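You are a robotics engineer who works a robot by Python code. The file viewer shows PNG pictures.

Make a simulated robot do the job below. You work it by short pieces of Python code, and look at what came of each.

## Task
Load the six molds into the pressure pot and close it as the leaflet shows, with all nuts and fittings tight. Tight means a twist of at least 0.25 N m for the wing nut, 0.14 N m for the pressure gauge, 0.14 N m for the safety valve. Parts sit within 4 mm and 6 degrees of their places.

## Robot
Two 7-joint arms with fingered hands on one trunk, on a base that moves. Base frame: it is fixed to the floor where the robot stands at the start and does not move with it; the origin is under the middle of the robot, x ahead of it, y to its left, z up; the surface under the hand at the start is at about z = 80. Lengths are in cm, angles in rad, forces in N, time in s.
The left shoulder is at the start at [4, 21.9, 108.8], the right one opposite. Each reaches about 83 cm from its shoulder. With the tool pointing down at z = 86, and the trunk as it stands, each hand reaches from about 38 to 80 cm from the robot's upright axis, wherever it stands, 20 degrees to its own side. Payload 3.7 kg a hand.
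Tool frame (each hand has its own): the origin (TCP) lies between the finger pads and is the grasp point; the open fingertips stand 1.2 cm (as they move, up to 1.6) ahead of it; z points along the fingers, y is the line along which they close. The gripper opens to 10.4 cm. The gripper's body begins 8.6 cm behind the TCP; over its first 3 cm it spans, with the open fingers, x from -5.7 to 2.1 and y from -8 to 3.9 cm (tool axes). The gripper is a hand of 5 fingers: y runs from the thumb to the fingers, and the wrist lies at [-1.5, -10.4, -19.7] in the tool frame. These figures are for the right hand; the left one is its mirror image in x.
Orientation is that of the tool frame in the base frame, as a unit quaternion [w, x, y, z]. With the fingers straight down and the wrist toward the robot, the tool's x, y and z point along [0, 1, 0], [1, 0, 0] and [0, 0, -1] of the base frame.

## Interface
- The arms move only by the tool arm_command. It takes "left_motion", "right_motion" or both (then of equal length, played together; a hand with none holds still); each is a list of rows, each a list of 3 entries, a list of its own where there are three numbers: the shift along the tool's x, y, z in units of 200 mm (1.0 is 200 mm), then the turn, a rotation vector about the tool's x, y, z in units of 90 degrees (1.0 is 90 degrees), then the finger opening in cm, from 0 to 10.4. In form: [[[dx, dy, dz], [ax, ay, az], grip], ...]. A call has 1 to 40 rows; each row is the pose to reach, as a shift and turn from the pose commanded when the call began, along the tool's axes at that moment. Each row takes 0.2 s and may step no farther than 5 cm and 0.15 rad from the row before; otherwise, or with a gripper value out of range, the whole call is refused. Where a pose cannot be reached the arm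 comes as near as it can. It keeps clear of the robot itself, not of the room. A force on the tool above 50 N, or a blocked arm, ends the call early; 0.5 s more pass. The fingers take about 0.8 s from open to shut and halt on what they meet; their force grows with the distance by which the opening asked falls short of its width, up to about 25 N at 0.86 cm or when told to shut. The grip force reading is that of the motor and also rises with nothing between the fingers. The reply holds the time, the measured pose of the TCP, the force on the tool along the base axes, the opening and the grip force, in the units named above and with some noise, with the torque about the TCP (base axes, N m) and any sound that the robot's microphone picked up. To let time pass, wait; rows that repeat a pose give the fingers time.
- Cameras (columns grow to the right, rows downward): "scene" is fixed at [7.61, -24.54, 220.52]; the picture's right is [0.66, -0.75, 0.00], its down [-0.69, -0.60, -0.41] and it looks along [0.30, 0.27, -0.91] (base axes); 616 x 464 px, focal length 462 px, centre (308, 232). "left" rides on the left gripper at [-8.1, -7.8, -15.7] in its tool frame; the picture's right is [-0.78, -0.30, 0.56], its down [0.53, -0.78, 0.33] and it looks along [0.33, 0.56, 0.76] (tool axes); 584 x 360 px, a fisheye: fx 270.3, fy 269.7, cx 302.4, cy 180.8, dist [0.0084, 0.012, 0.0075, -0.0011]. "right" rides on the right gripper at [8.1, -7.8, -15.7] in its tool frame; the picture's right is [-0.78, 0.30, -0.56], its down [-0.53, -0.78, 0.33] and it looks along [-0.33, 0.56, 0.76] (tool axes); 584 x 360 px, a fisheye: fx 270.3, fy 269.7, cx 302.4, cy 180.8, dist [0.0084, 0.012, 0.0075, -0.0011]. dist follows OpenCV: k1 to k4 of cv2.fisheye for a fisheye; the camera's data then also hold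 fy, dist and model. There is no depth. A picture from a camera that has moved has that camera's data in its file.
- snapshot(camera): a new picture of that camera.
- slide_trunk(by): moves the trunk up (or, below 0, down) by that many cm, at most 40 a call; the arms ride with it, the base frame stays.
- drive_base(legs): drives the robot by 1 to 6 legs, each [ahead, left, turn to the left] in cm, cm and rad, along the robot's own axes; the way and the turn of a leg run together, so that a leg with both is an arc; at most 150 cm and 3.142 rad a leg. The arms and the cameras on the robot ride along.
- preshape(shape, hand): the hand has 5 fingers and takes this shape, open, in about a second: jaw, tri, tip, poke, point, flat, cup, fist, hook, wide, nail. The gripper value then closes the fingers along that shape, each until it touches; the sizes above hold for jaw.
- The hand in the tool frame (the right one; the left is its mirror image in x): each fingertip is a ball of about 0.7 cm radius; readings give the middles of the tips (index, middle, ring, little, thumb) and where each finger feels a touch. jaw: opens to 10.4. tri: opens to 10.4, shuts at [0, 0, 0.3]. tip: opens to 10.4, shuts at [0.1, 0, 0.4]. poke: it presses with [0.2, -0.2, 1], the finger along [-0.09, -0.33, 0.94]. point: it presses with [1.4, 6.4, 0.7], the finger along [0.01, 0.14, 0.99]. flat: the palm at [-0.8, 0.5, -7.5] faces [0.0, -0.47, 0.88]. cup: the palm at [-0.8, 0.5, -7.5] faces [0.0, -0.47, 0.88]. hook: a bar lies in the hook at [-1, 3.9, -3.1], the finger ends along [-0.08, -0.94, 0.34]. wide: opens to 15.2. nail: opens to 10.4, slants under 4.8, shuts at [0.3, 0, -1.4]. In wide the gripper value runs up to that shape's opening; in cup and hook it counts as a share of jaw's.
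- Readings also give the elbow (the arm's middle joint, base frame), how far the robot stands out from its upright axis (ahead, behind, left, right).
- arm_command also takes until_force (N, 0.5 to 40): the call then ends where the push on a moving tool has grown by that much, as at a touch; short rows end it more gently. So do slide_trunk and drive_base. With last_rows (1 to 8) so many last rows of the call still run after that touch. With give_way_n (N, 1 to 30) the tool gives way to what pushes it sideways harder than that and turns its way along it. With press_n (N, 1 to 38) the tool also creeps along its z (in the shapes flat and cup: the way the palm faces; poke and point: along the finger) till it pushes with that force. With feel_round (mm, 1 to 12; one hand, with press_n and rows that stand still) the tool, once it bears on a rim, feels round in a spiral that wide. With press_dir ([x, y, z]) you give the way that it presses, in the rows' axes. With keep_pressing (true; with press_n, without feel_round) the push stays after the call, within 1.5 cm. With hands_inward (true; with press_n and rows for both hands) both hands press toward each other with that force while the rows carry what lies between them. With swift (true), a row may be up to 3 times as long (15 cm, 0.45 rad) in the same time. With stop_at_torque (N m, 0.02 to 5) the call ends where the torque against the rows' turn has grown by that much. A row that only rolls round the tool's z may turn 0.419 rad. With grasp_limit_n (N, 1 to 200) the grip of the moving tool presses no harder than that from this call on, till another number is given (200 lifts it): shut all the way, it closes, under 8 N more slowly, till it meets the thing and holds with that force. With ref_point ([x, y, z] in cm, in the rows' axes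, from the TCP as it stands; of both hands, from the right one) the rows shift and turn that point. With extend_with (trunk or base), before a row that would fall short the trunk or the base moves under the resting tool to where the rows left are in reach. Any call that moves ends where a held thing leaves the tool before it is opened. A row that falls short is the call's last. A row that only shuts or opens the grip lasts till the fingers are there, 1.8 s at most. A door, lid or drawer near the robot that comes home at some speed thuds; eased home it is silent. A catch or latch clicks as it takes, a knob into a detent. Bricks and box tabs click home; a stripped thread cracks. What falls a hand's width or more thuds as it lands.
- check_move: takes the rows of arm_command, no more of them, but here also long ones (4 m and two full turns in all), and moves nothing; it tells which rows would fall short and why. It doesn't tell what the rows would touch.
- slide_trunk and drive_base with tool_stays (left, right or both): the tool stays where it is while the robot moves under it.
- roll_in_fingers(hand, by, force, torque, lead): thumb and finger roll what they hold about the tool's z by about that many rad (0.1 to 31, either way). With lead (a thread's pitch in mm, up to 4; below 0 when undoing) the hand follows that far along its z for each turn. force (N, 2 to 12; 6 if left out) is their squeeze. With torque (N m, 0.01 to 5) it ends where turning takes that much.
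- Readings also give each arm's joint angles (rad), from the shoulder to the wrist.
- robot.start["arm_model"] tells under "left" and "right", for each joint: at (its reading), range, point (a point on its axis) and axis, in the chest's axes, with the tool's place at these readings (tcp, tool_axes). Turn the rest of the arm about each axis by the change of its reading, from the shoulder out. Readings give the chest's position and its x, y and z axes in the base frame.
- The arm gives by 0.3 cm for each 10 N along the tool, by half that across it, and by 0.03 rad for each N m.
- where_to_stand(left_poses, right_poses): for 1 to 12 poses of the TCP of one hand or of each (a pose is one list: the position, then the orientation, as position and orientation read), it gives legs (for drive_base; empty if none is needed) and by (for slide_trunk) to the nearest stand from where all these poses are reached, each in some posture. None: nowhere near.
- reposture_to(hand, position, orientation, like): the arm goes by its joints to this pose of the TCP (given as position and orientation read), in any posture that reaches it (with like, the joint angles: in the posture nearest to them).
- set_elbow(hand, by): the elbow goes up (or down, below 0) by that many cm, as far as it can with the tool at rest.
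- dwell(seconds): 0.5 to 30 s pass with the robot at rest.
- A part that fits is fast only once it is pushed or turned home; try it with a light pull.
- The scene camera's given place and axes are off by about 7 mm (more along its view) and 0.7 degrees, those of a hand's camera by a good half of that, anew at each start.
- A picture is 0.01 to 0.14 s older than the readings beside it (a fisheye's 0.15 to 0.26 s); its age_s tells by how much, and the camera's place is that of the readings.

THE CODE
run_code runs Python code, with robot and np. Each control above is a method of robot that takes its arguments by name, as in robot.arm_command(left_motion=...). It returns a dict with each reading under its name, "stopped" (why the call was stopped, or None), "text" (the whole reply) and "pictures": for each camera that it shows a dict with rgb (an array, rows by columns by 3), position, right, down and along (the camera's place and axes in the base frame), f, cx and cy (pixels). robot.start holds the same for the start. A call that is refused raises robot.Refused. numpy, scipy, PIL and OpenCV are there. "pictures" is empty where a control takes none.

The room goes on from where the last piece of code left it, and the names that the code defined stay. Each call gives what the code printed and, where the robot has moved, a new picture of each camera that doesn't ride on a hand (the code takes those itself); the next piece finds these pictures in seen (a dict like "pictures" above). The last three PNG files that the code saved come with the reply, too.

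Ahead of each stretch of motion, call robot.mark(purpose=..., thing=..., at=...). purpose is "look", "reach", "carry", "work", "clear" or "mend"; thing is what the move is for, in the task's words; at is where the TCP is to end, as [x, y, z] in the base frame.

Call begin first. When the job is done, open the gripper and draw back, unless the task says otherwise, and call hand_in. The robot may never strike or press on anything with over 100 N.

Request:
begin()

```text
The code runs in /workdir/runs/start0.
clock: 0.0
left_position: [41.4, 35.27, 113.11]
left_orientation: [-0.001, 0.707, 0.707, -0.001]
left_contact_force: [-0.2, -0.4, 1.3]
left_wrist_torque: [0.0, -0.01, -0.01]
left_grip_width: 10.36
left_gripper_force: 0.1
left_shape: jaw
left_fingertips: [[-0.61, 5.77, 0.28], [1.11, 5.85, 0.37], [2.81, 6.01, 0.03], [4.3, 5.68, -1.9], [-0.01, -5.93, 0.21]]
left_joint angles: [1.567, 1.15, -0.651, 1.894, 1.421, -1.941, 0.599]
left_elbow: [17.93, 50.56, 110.25]
right_position: [42.67, -0.28, 114.93]
right_orientation: [0.0, 0.707, 0.707, -0.001]
right_contact_force: [0.6, -0.1, -0.4]
right_wrist_torque: [-0.01, 0.0, -0.01]
right_grip_width: 10.34
right_gripper_force: 0.1
right_shape: jaw
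right_fingertips: [[0.59, 5.83, 0.4], [-1.11, 5.9, 0.37], [-2.77, 5.91, -0.02], [-4.32, 5.64, -1.95], [-0.01, -5.89, 0.2]]
right_joint angles: [2.058, 0.288, -1.251, 1.707, -1.689, 1.861, -1.765]
right_elbow: [31.28, -29.43, 123.56]
trunk travel left (down, up): [-32.5, 14.6]
robot x, y, heading: [0.07, -0.17, 0.002]
stands out: [50.3, 38.7, 58.2, 35.4]
chest position: [0.11, 0.19, 108.67]
chest axes: [[1.0, 0.0, -0.0014], [0.0, 1.0, -0.0016], [0.0014, 0.0016, 1.0]]
at 0 s; pictures: scene
```

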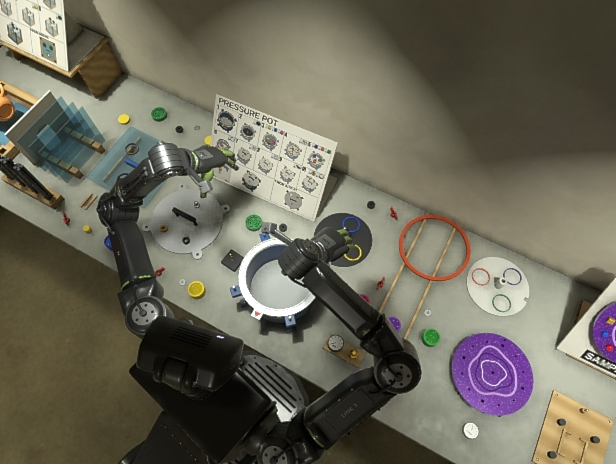

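```python
from PIL import Image
import json
print(robot.start.keys())
print({k:v for k,v in robot.start.items() if k not in ('pictures','text')})
P={}
for c in ['scene','left','right']:
    r=robot.snapshot(camera=c)
    p=r['pictures'][c]; P[c]=p
    print(c,{k:v for k,v in p.items() if k!='rgb'})
    im=Image.fromarray(p['rgb']); im=im.resize((im.width*2,im.height*2),Image.LANCZOS); im.save(f'{c}.png')
```

```text
dict_keys(['stopped', 'text', 'clock', 'left_position', 'left_orientation', 'left_contact_force', 'left_wrist_torque', 'left_grip_width', 'left_gripper_force', 'left_shape', 'left_fingertips', 'left_joint angles', 'left_elbow', 'right_position', 'right_orientation', 'right_contact_force', 'right_wrist_torque', 'right_grip_width', 'right_gripper_force', 'right_shape', 'right_fingertips', 'right_joint angles', 'right_elbow', 'trunk travel left (down, up)', 'robot x, y, heading', 'stands out', 'chest position', 'chest axes', 'pictures', 'arm_model'])
{'stopped': None, 'clock': 0.0, 'left_position': [41.4, 35.27, 113.11], 'left_orientation': [-0.001, 0.707, 0.707, -0.001], 'left_contact_force': [-0.2, -0.4, 1.3], 'left_wrist_torque': [0.0, -0.01, -0.01], 'left_grip_width': 10.36, 'left_gripper_force': 0.1, 'left_shape': 'jaw', 'left_fingertips': [[-0.61, 5.77, 0.28], [1.11, 5.85, 0.37], [2.81, 6.01, 0.03], [4.3, 5.68, -1.9], [-0.01, -5.93, 0.21]], 'left_joint angles': [1.567, 1.15, -0.651, 1.894, 1.421, -1.941, 0.599], 'left_elbow': [17.93, 50.56, 110.25], 'right_position': [42.67, -0.28, 114.93], 'right_orientation': [0.0, 0.707, 0.707, -0.001], 'right_contact_force': [0.6, -0.1, -0.4], 'right_wrist_torque': [-0.01, 0.0, -0.01], 'right_grip_width': 10.34, 'right_gripper_force': 0.1, 'right_shape': 'jaw', 'right_fingertips': [[0.59, 5.83, 0.4], [-1.11, 5.9, 0.37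], [-2.77, 5.91, -0.02], [-4.32, 5.64, -1.95], [-0.01, -5.89, 0.2]], 'right_joint angles': [2.058, 0.288, -1.251, 1.707, -1.689, 1.861, -1.765], 'right_elbow': [31.28, -29.43, 123.56], 'trunk travel left (down, up)': [-32.5, 14.6], 'robot x, y, heading': [0.07, -0.17, 0.002], 'stands out': [50.3, 38.7, 58.2, 35.4], 'chest position': [0.11, 0.19, 108.67], 'chest axes': [[1.0, 0.0, -0.0014], [0.0, 1.0, -0.0016], [0.0014, 0.0016, 1.0]], 'arm_model': {'left': {'at': [1.56748, 1.15104, -0.65101, 1.89455, 1.4214, -1.94098, 0.59812], 'range': [[-1.15192, 2.96706], [-0.40143, 2.56563], [-2.56563, 2.56563], [0.03491, 2.51327], [-2.86234, 2.86234], [-2.00713, 2.00713], [-3.00197, 3.00197]], 'point': [[3.85, 14.89, 0.09], [3.85, 21.74, 0.1], [7.73, 30.43, 0.11], [17.89, 50.21, 1.71], [22.73, 46.85, 9.27], [30.62, 36.38, 24.25], [33.94, 36.39, 19.86]], 'axis': [[0.0, -1.0, -0.0016], [0.002, -0.0016, 1.0], [-0.4076, -0.9132, -0.0007], [0.7252, -0.3232, -0.608], [-0.3965, 0.5259, -0.7525], [-0.4488, -0.8261, -0.3408], [-0.6032, -0.0014, 0.7976]], 'slides': [False, False, False, False, False, False, False], 'tcp': [41.1, 34.92, 4.54], 'tool_axes': [[-0.0004, 1.0, 0.0015], [1.0, 0.0004, 0.0017], [0.0017, 0.0015, -1.0]]}, 'right': {'at': [2.05844, 0.28885, -1.2507, 1.70676, -1.68965, 1.86035, -1.76505], 'range': [[-1.15192, 2.96706], [-0.40143, 2.56563], [-2.56563, 2.56563], [0.03491, 2.51327], [-2.86234, 2.86234], [-2.00713, 2.00713], [-3.00197, 3.00197]], 'point': [[3.85, -15.24, 0.04], [3.85, -22.09, 0.03], [11.9, -24.81, 4.31], [30.87, -29.33, 15.11], [32.34, -20.84, 19.31], [31.85, -2.14, 26.11], [35.17, -2.13, 21.72]], 'axis': [[0.0, -1.0, -0.0016], [0.4697, 0.0014, -0.8828], [0.8463, -0.2855, 0.4498], [-0.525, -0.3029, 0.7954], [-0.0247, 0.9395, 0.3415], [-0.7825, 0.1945, -0.5915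], [0.6033, 0.0018, -0.7975]], 'slides': [False, False, False, False, False, False, False], 'tcp': [42.33, -0.59, 6.41], 'tool_axes': [[0.0001, 1.0, 0.0023], [1.0, -0.0001, 0.0018], [0.0018, 0.0023, -1.0]]}}}
scene {'position': array([  7.61, -24.54, 220.52]), 'right': array([ 0.6609, -0.7505,  0.    ]), 'down': array([-0.6859, -0.6041, -0.4058]), 'along': array([ 0.3045,  0.2682, -0.914 ]), 'f': 461.6, 'cx': 308.0, 'cy': 232.0, 'age_s': 0.034}
left {'position': array([ 33.61,  27.2 , 128.71]), 'right': array([-0.2964, -0.7769, -0.5555]), 'down': array([-0.7766,  0.5346, -0.3334]), 'along': array([ 0.556 ,  0.3326, -0.7617]), 'f': 270.3, 'cx': 302.4, 'cy': 180.8, 'fy': 269.7, 'dist': array([ 0.0084,  0.012 ,  0.0075, -0.0011]), 'model': 'fisheye', 'age_s': 0.252}
right {'position': array([ 34.96,   7.98, 130.56]), 'right': array([ 0.2957, -0.7755,  0.5578]), 'down': array([-0.7785, -0.534 , -0.3298]), 'along': array([ 0.5537, -0.3368, -0.7616]), 'f': 270.3, 'cx': 302.4, 'cy': 180.8, 'fy': 269.7, 'dist': array([ 0.0084,  0.012 ,  0.0075, -0.0011]), 'model': 'fisheye', 'age_s': 0.199}
at 0 s; pictures: scene.png, left.png, right.png
```

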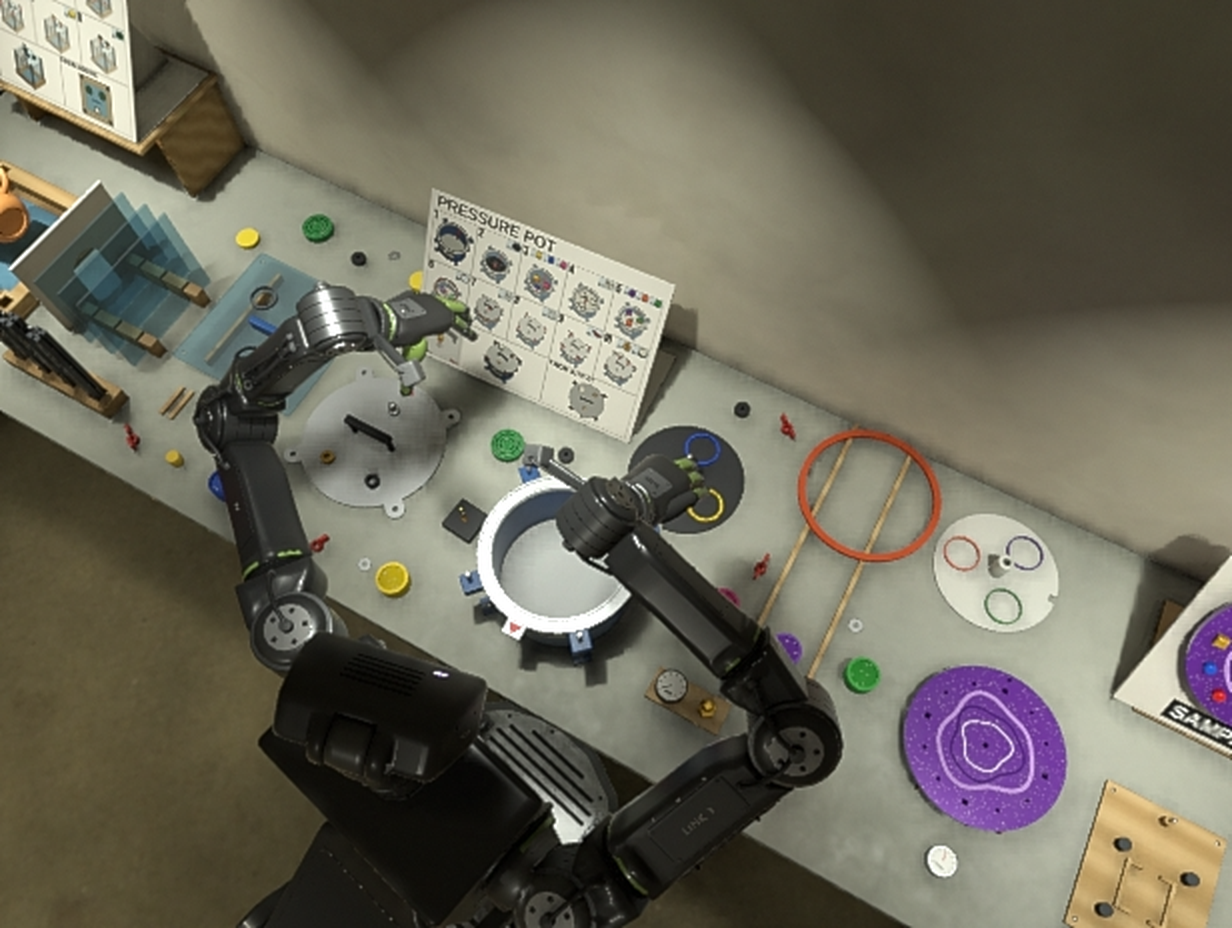

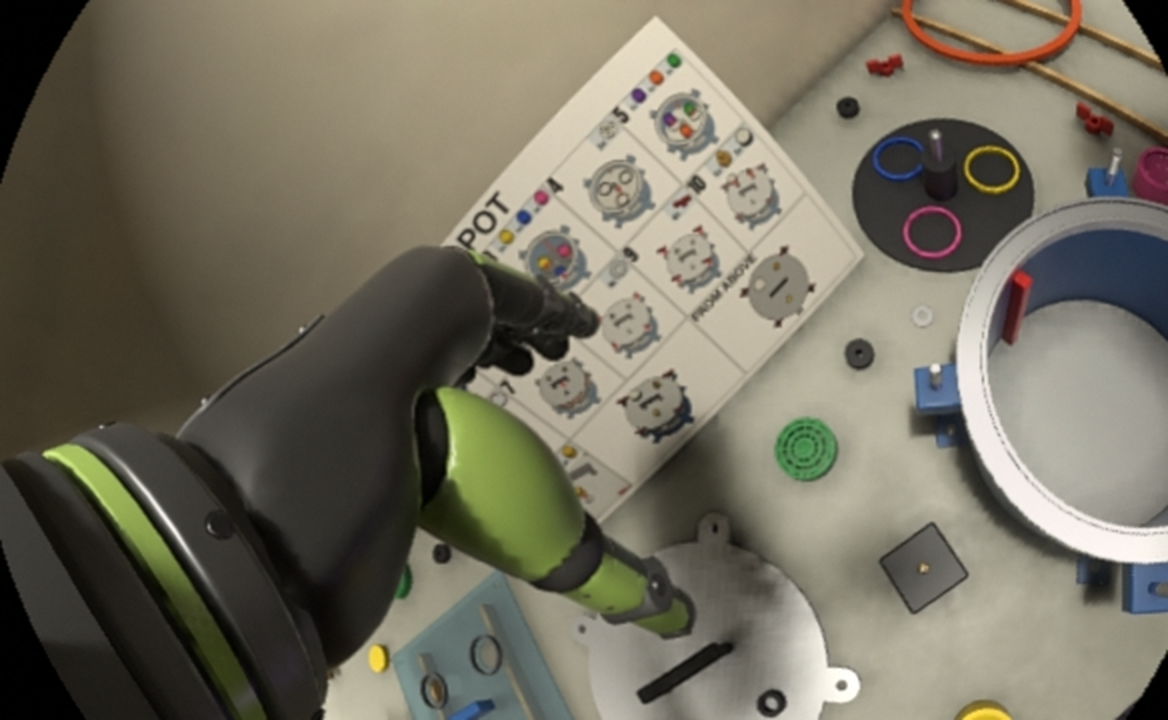

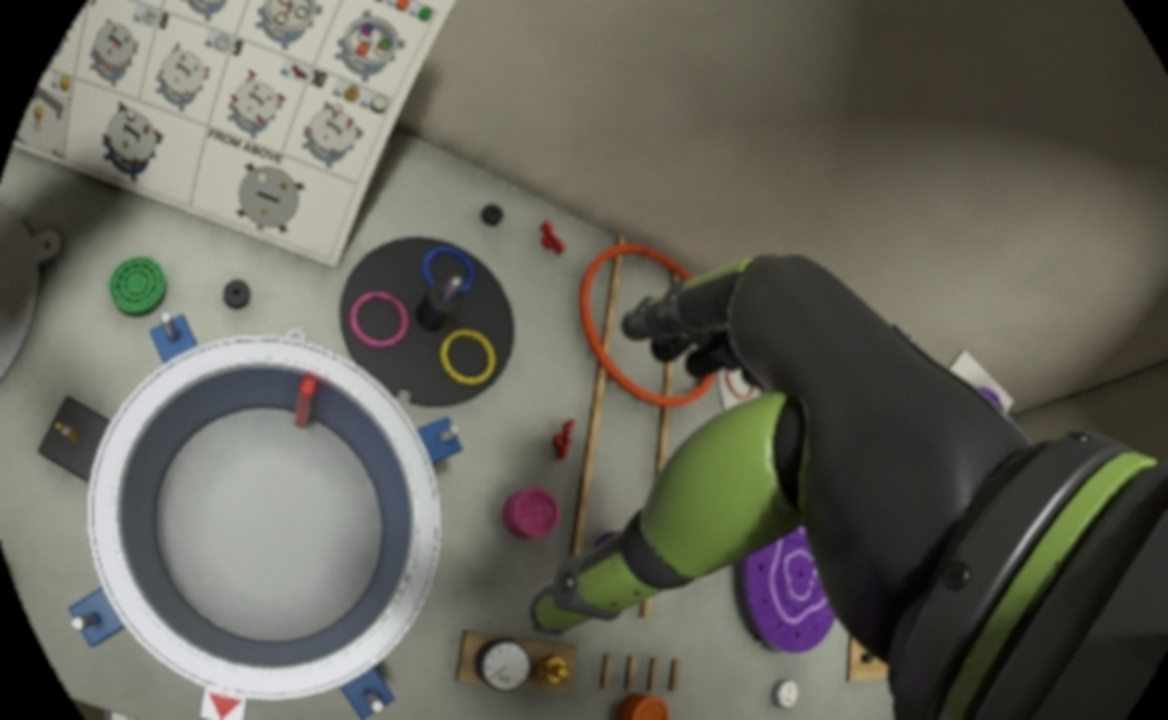

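```python
import cv2
from scipy.spatial.transform import Rotation as Rot
def snap(c,n=1):
    ps=[robot.snapshot(camera=c)['pictures'][c] for i in range(n)]
    p=dict(ps[-1])
    if n>1:
        p['rgb']=np.mean([q['rgb'].astype(np.float32) for q in ps],0).round().astype(np.uint8)
        for k in ['position','right','down','along']:
            p[k]=np.mean([q[k] for q in ps],0)
    return p
def camR(p): return np.array([p['right'],p['down'],p['along']],float)
def proj(p,X):
    X=np.asarray(X,float); sh=X.shape[:-1]
    c=(X.reshape(-1,3)-p['position'])@camR(p).T
    if p.get('model')=='fisheye':
        r=np.hypot(c[:,0],c[:,1]); th=np.arctan2(r,c[:,2]); k=p['dist']
        td=th*(1+k[0]*th**2+k[1]*th**4+k[2]*th**6+k[3]*th**8)
        s=td/np.maximum(r,1e-9)
        uv=np.stack([p['f']*c[:,0]*s+p['cx'],p['fy']*c[:,1]*s+p['cy']],1)
    else:
        uv=np.stack([p['f']*c[:,0]/c[:,2]+p['cx'],p['f']*c[:,1]/c[:,2]+p['cy']],1)
    return uv.reshape(sh+(2,))
def ray(p,u,v):
    if p.get('model')=='fisheye':
        x=(u-p['cx'])/p['f']; y=(v-p['cy'])/p['fy']; td=np.hypot(x,y); k=p['dist']; th=td
        for i in range(20):
            f=th*(1+k[0]*th**2+k[1]*th**4+k[2]*th**6+k[3]*th**8)-td
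            df=1+3*k[0]*th**2+5*k[1]*th**4+7*k[2]*th**6+9*k[3]*th**8
            th-=f/df
        s=np.sin(th)/max(td,1e-9); d=np.array([x*s,y*s,np.cos(th)])
    else:
        d=np.array([(u-p['cx'])/p['f'],(v-p['cy'])/p['f'],1.]); d/=np.linalg.norm(d)
    return d@camR(p)
def hit(p,u,v,z):
    d=ray(p,u,v); return p['position']+d*(z-p['position'][2])/d[2]
def tri(obs):
    A=np.zeros((3,3)); b=np.zeros(3)
    for p,u,v in obs:
        d=ray(p,u,v); M=np.eye(3)-np.outer(d,d); A+=M; b+=M@p['position']
    X=np.linalg.solve(A,b)
    return X,[np.round(proj(p,X)-[u,v],1) for p,u,v in obs]
def warp(p,O,U,V,w,h):
    jj,ii=np.meshgrid(np.arange(w),np.arange(h))
    X=np.asarray(O)+jj[...,None]*np.asarray(U)+ii[...,None]*np.asarray(V)
    uv=proj(p,X).astype(np.float32)
    return cv2.remap(p['rgb'],uv[...,0],uv[...,1],cv2.INTER_CUBIC)
def crop(p,u0,v0,u1,v1,s=6,name='crop.png',grid=10):
    a=p['rgb'][v0:v1,u0:u1]
    a=cv2.resize(a,None,fx=s,fy=s,interpolation=cv2.INTER_CUBIC).copy()
    if grid:
        for u in range((u0+grid-1)//grid*grid,u1,grid):
            x=int((u-u0+.5)*s); cv2.line(a,(x,0),(x,8),(255,255,0),1); cv2.putText(a,str(u),(x-10,20),0,.35,(255,255,0),1)
        for v in range((v0+grid-1)//grid*grid,v1,grid):
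            y=int((v-v0+.5)*s); cv2.line(a,(0,y),(8,y),(255,255,0),1); cv2.putText(a,str(v),(10,y+4),0,.35,(255,255,0),1)
    if name: Image.fromarray(a).save(name)
    return a
def top(p,x0,x1,y0,y1,z,s=20,name='top.png',grid=5):
    # picture up = +x, left = +y
    w=int((y1-y0)*s); h=int((x1-x0)*s)
    a=warp(p,[x1,y1,z],[0,-1/s,0],[-1/s,0,0],w,h).copy()
    if grid:
        b=a.copy()
        for x in np.arange(np.ceil(x0/grid)*grid,x1+1e-6,grid):
            i=int(round((x1-x)*s)); cv2.line(b,(0,i),(w,i),(0,255,255),1); cv2.putText(a,f'{x:g}',(2,i-2),0,.4,(255,255,0),1);cv2.putText(b,f'{x:g}',(2,i-2),0,.4,(255,255,0),1)
        for y in np.arange(np.ceil(y0/grid)*grid,y1+1e-6,grid):
            j=int(round((y1-y)*s)); cv2.line(b,(j,0),(j,h),(0,255,255),1); cv2.putText(a,f'{y:g}',(j+2,12),0,.4,(255,255,0),1);cv2.putText(b,f'{y:g}',(j+2,12),0,.4,(255,255,0),1)
        a=cv2.addWeighted(a,.75,b,.25,0)
    if name: Image.fromarray(a).save(name)
    return a
S0=snap('scene',12); L0=snap('left',12); R0=snap('right',12)
crop(S0,200,85,345,230,8,'a.png',0)
a=crop(L0,215,0,440,270,5,None,0); Image.fromarray(a).rotate(-45,Image.BICUBIC,expand=True).crop((150,300,1650,1450)).save('b.png')
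crop(R0,0,0,240,140,6,'c.png',0);
```

```text
at 0 s; pictures: a.png, b.png, c.png
```

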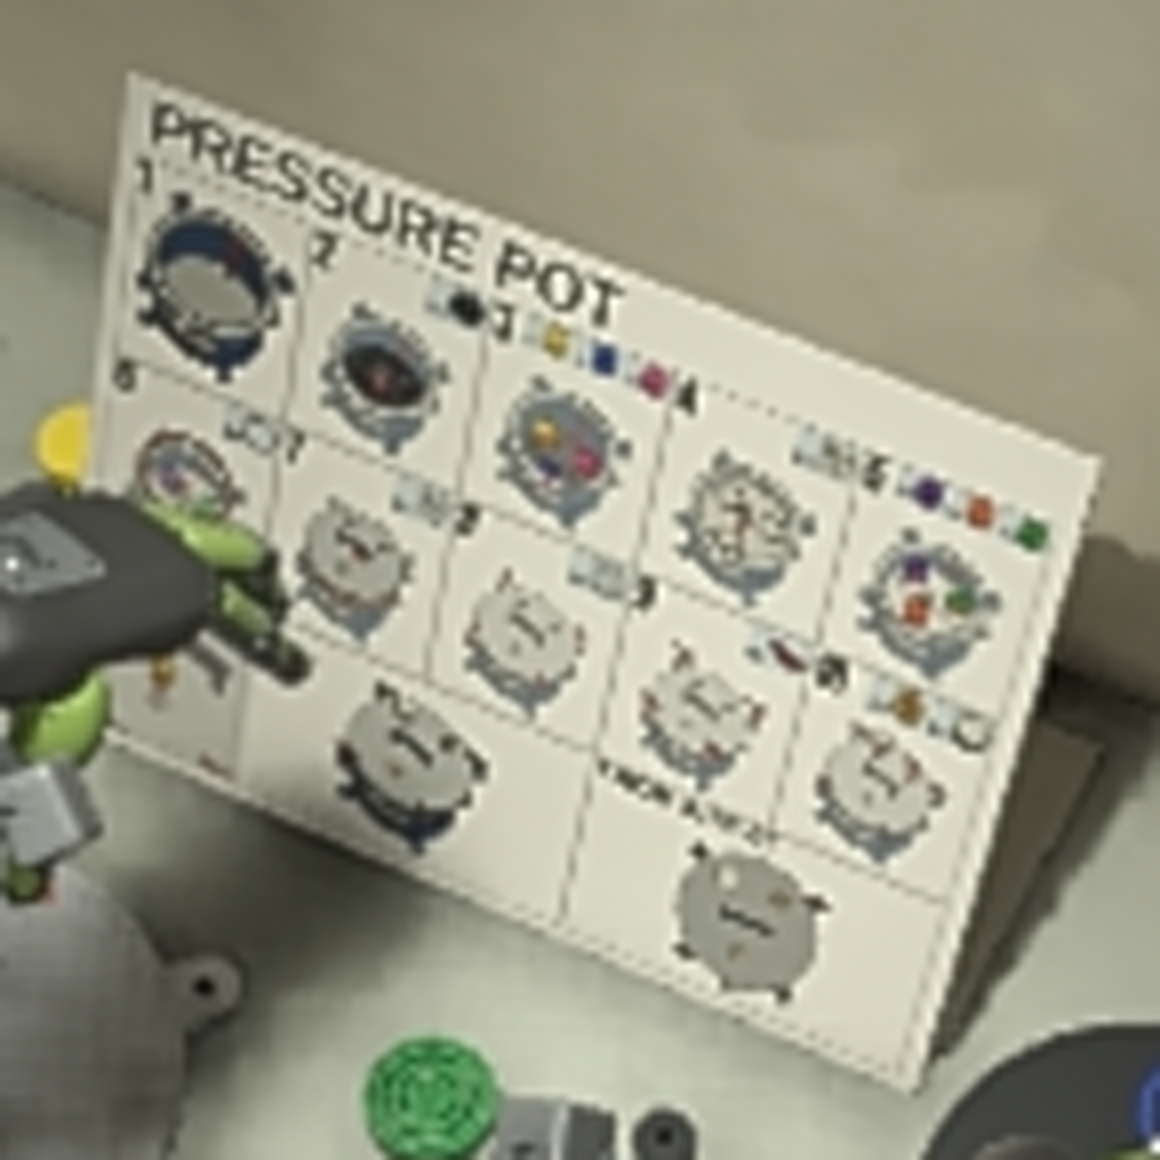

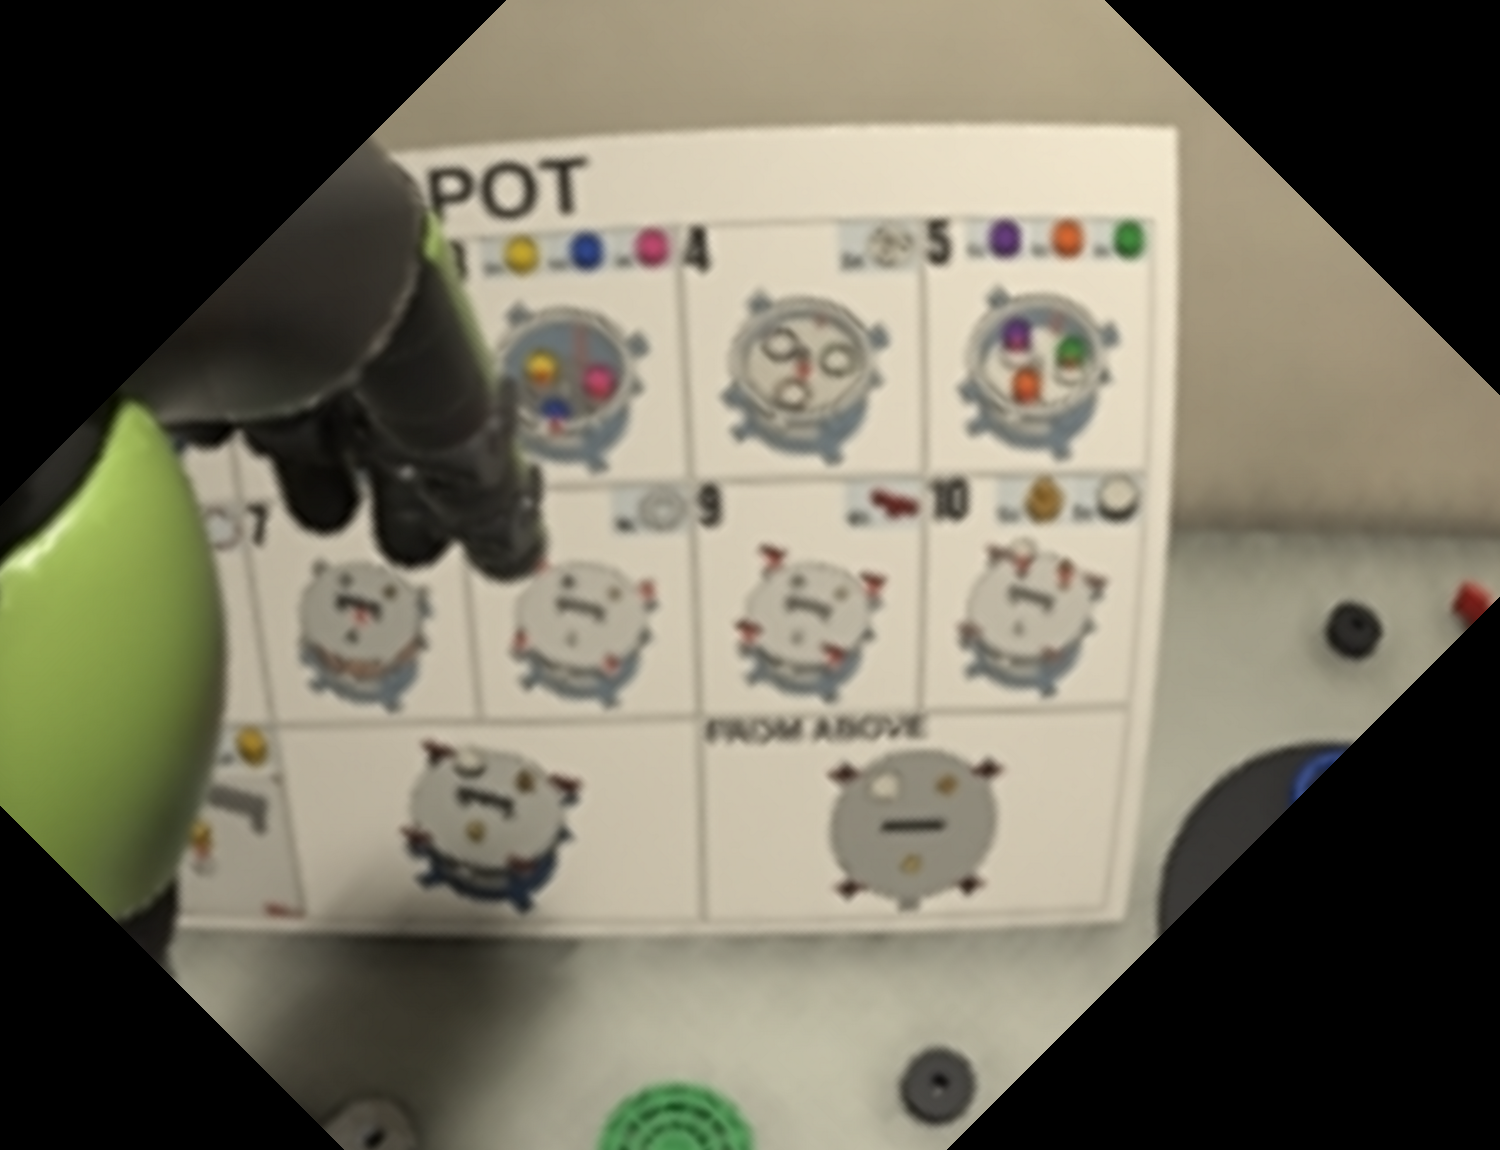

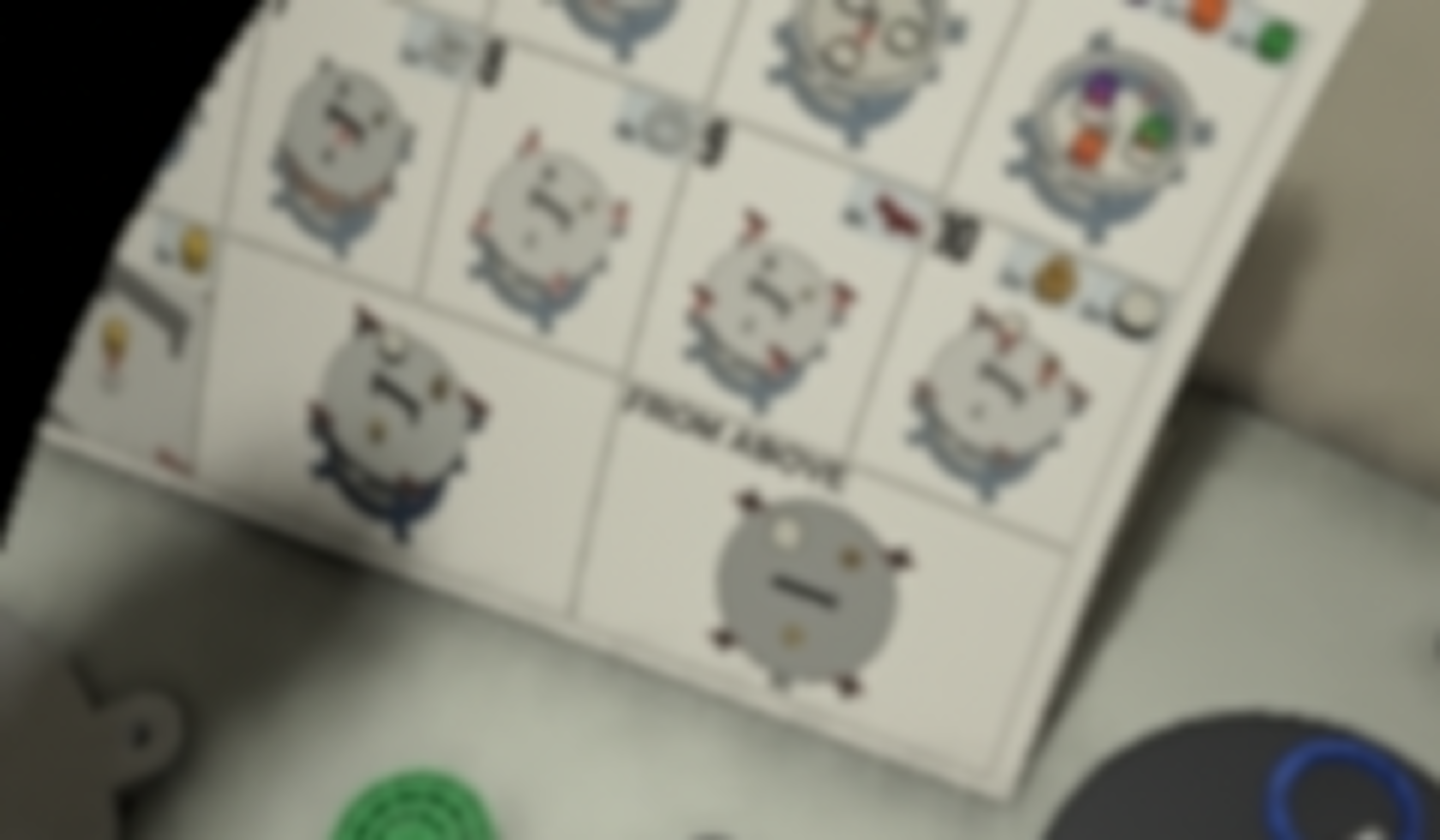

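```python
top(S0,15,95,-85,85,80,9,'a.png',10)
top(L0,15,95,-50,70,80,12,'b.png',10)
top(R0,15,95,-70,50,80,12,'c.png',10);
```

```text
at 0 s; pictures: a.png, b.png, c.png
```

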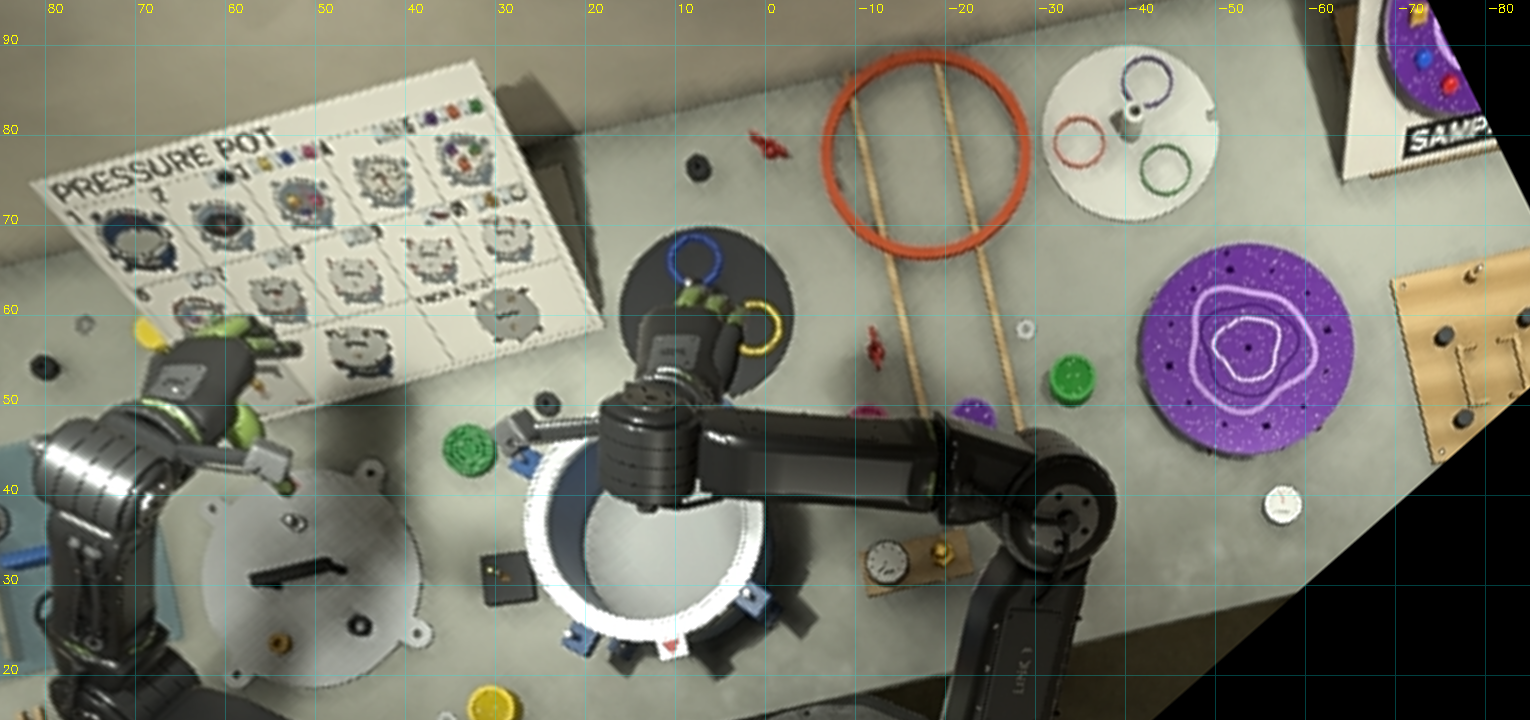

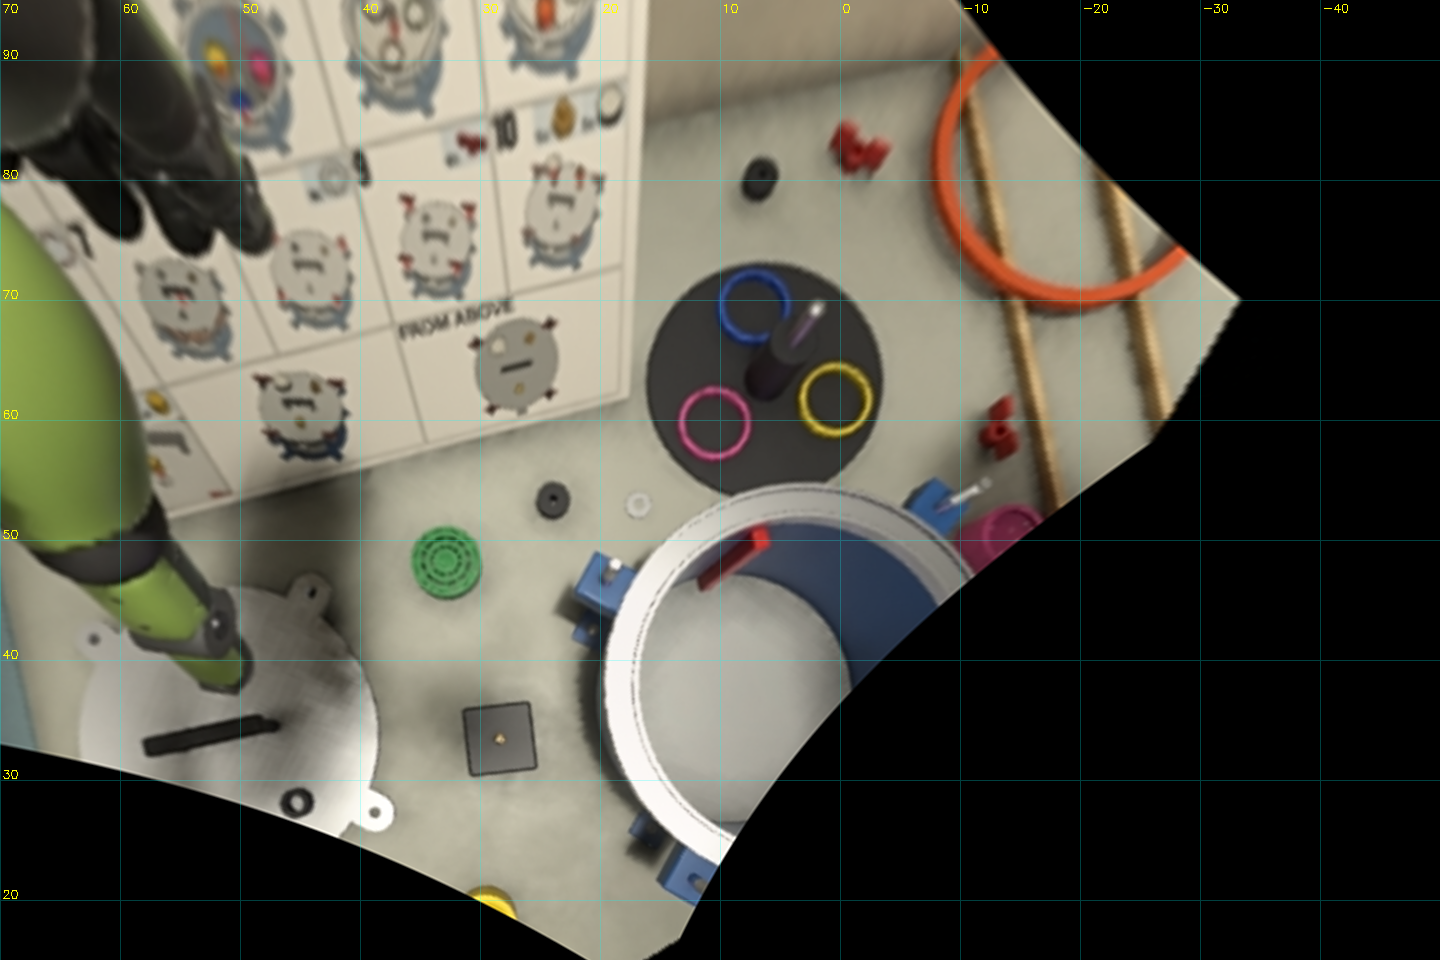

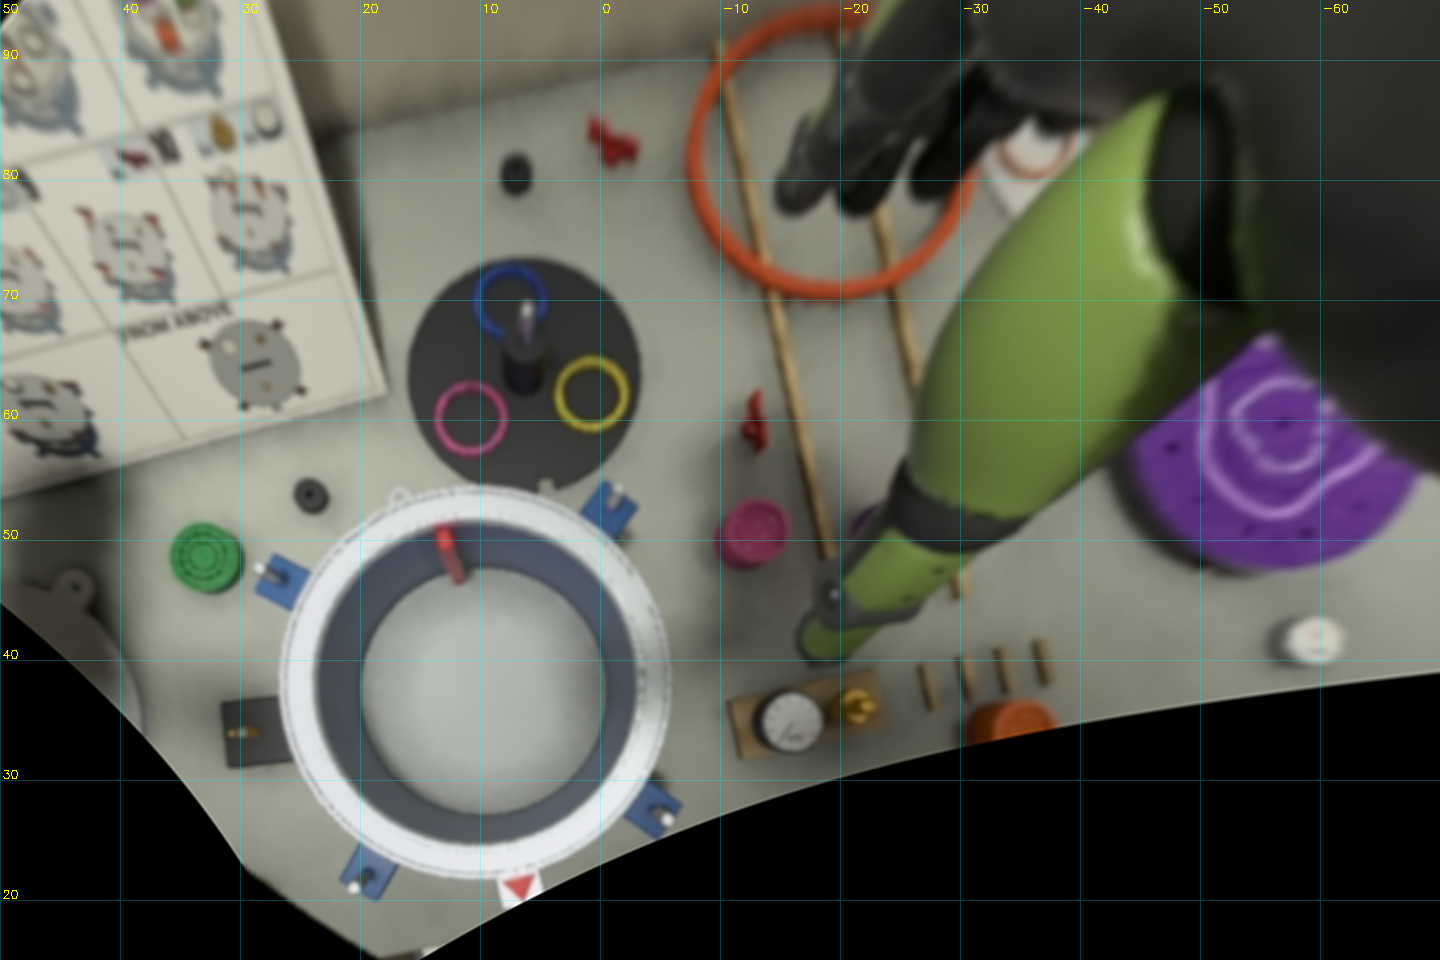

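```python
top(S0,-15,75,10,130,80,12,'a.png',10)
crop(S0,40,90,260,320,6,'b.png',20)
crop(S0,260,180,540,450,5,'c.png',20);
```

```text
at 0 s; pictures: a.png, b.png, c.png
```

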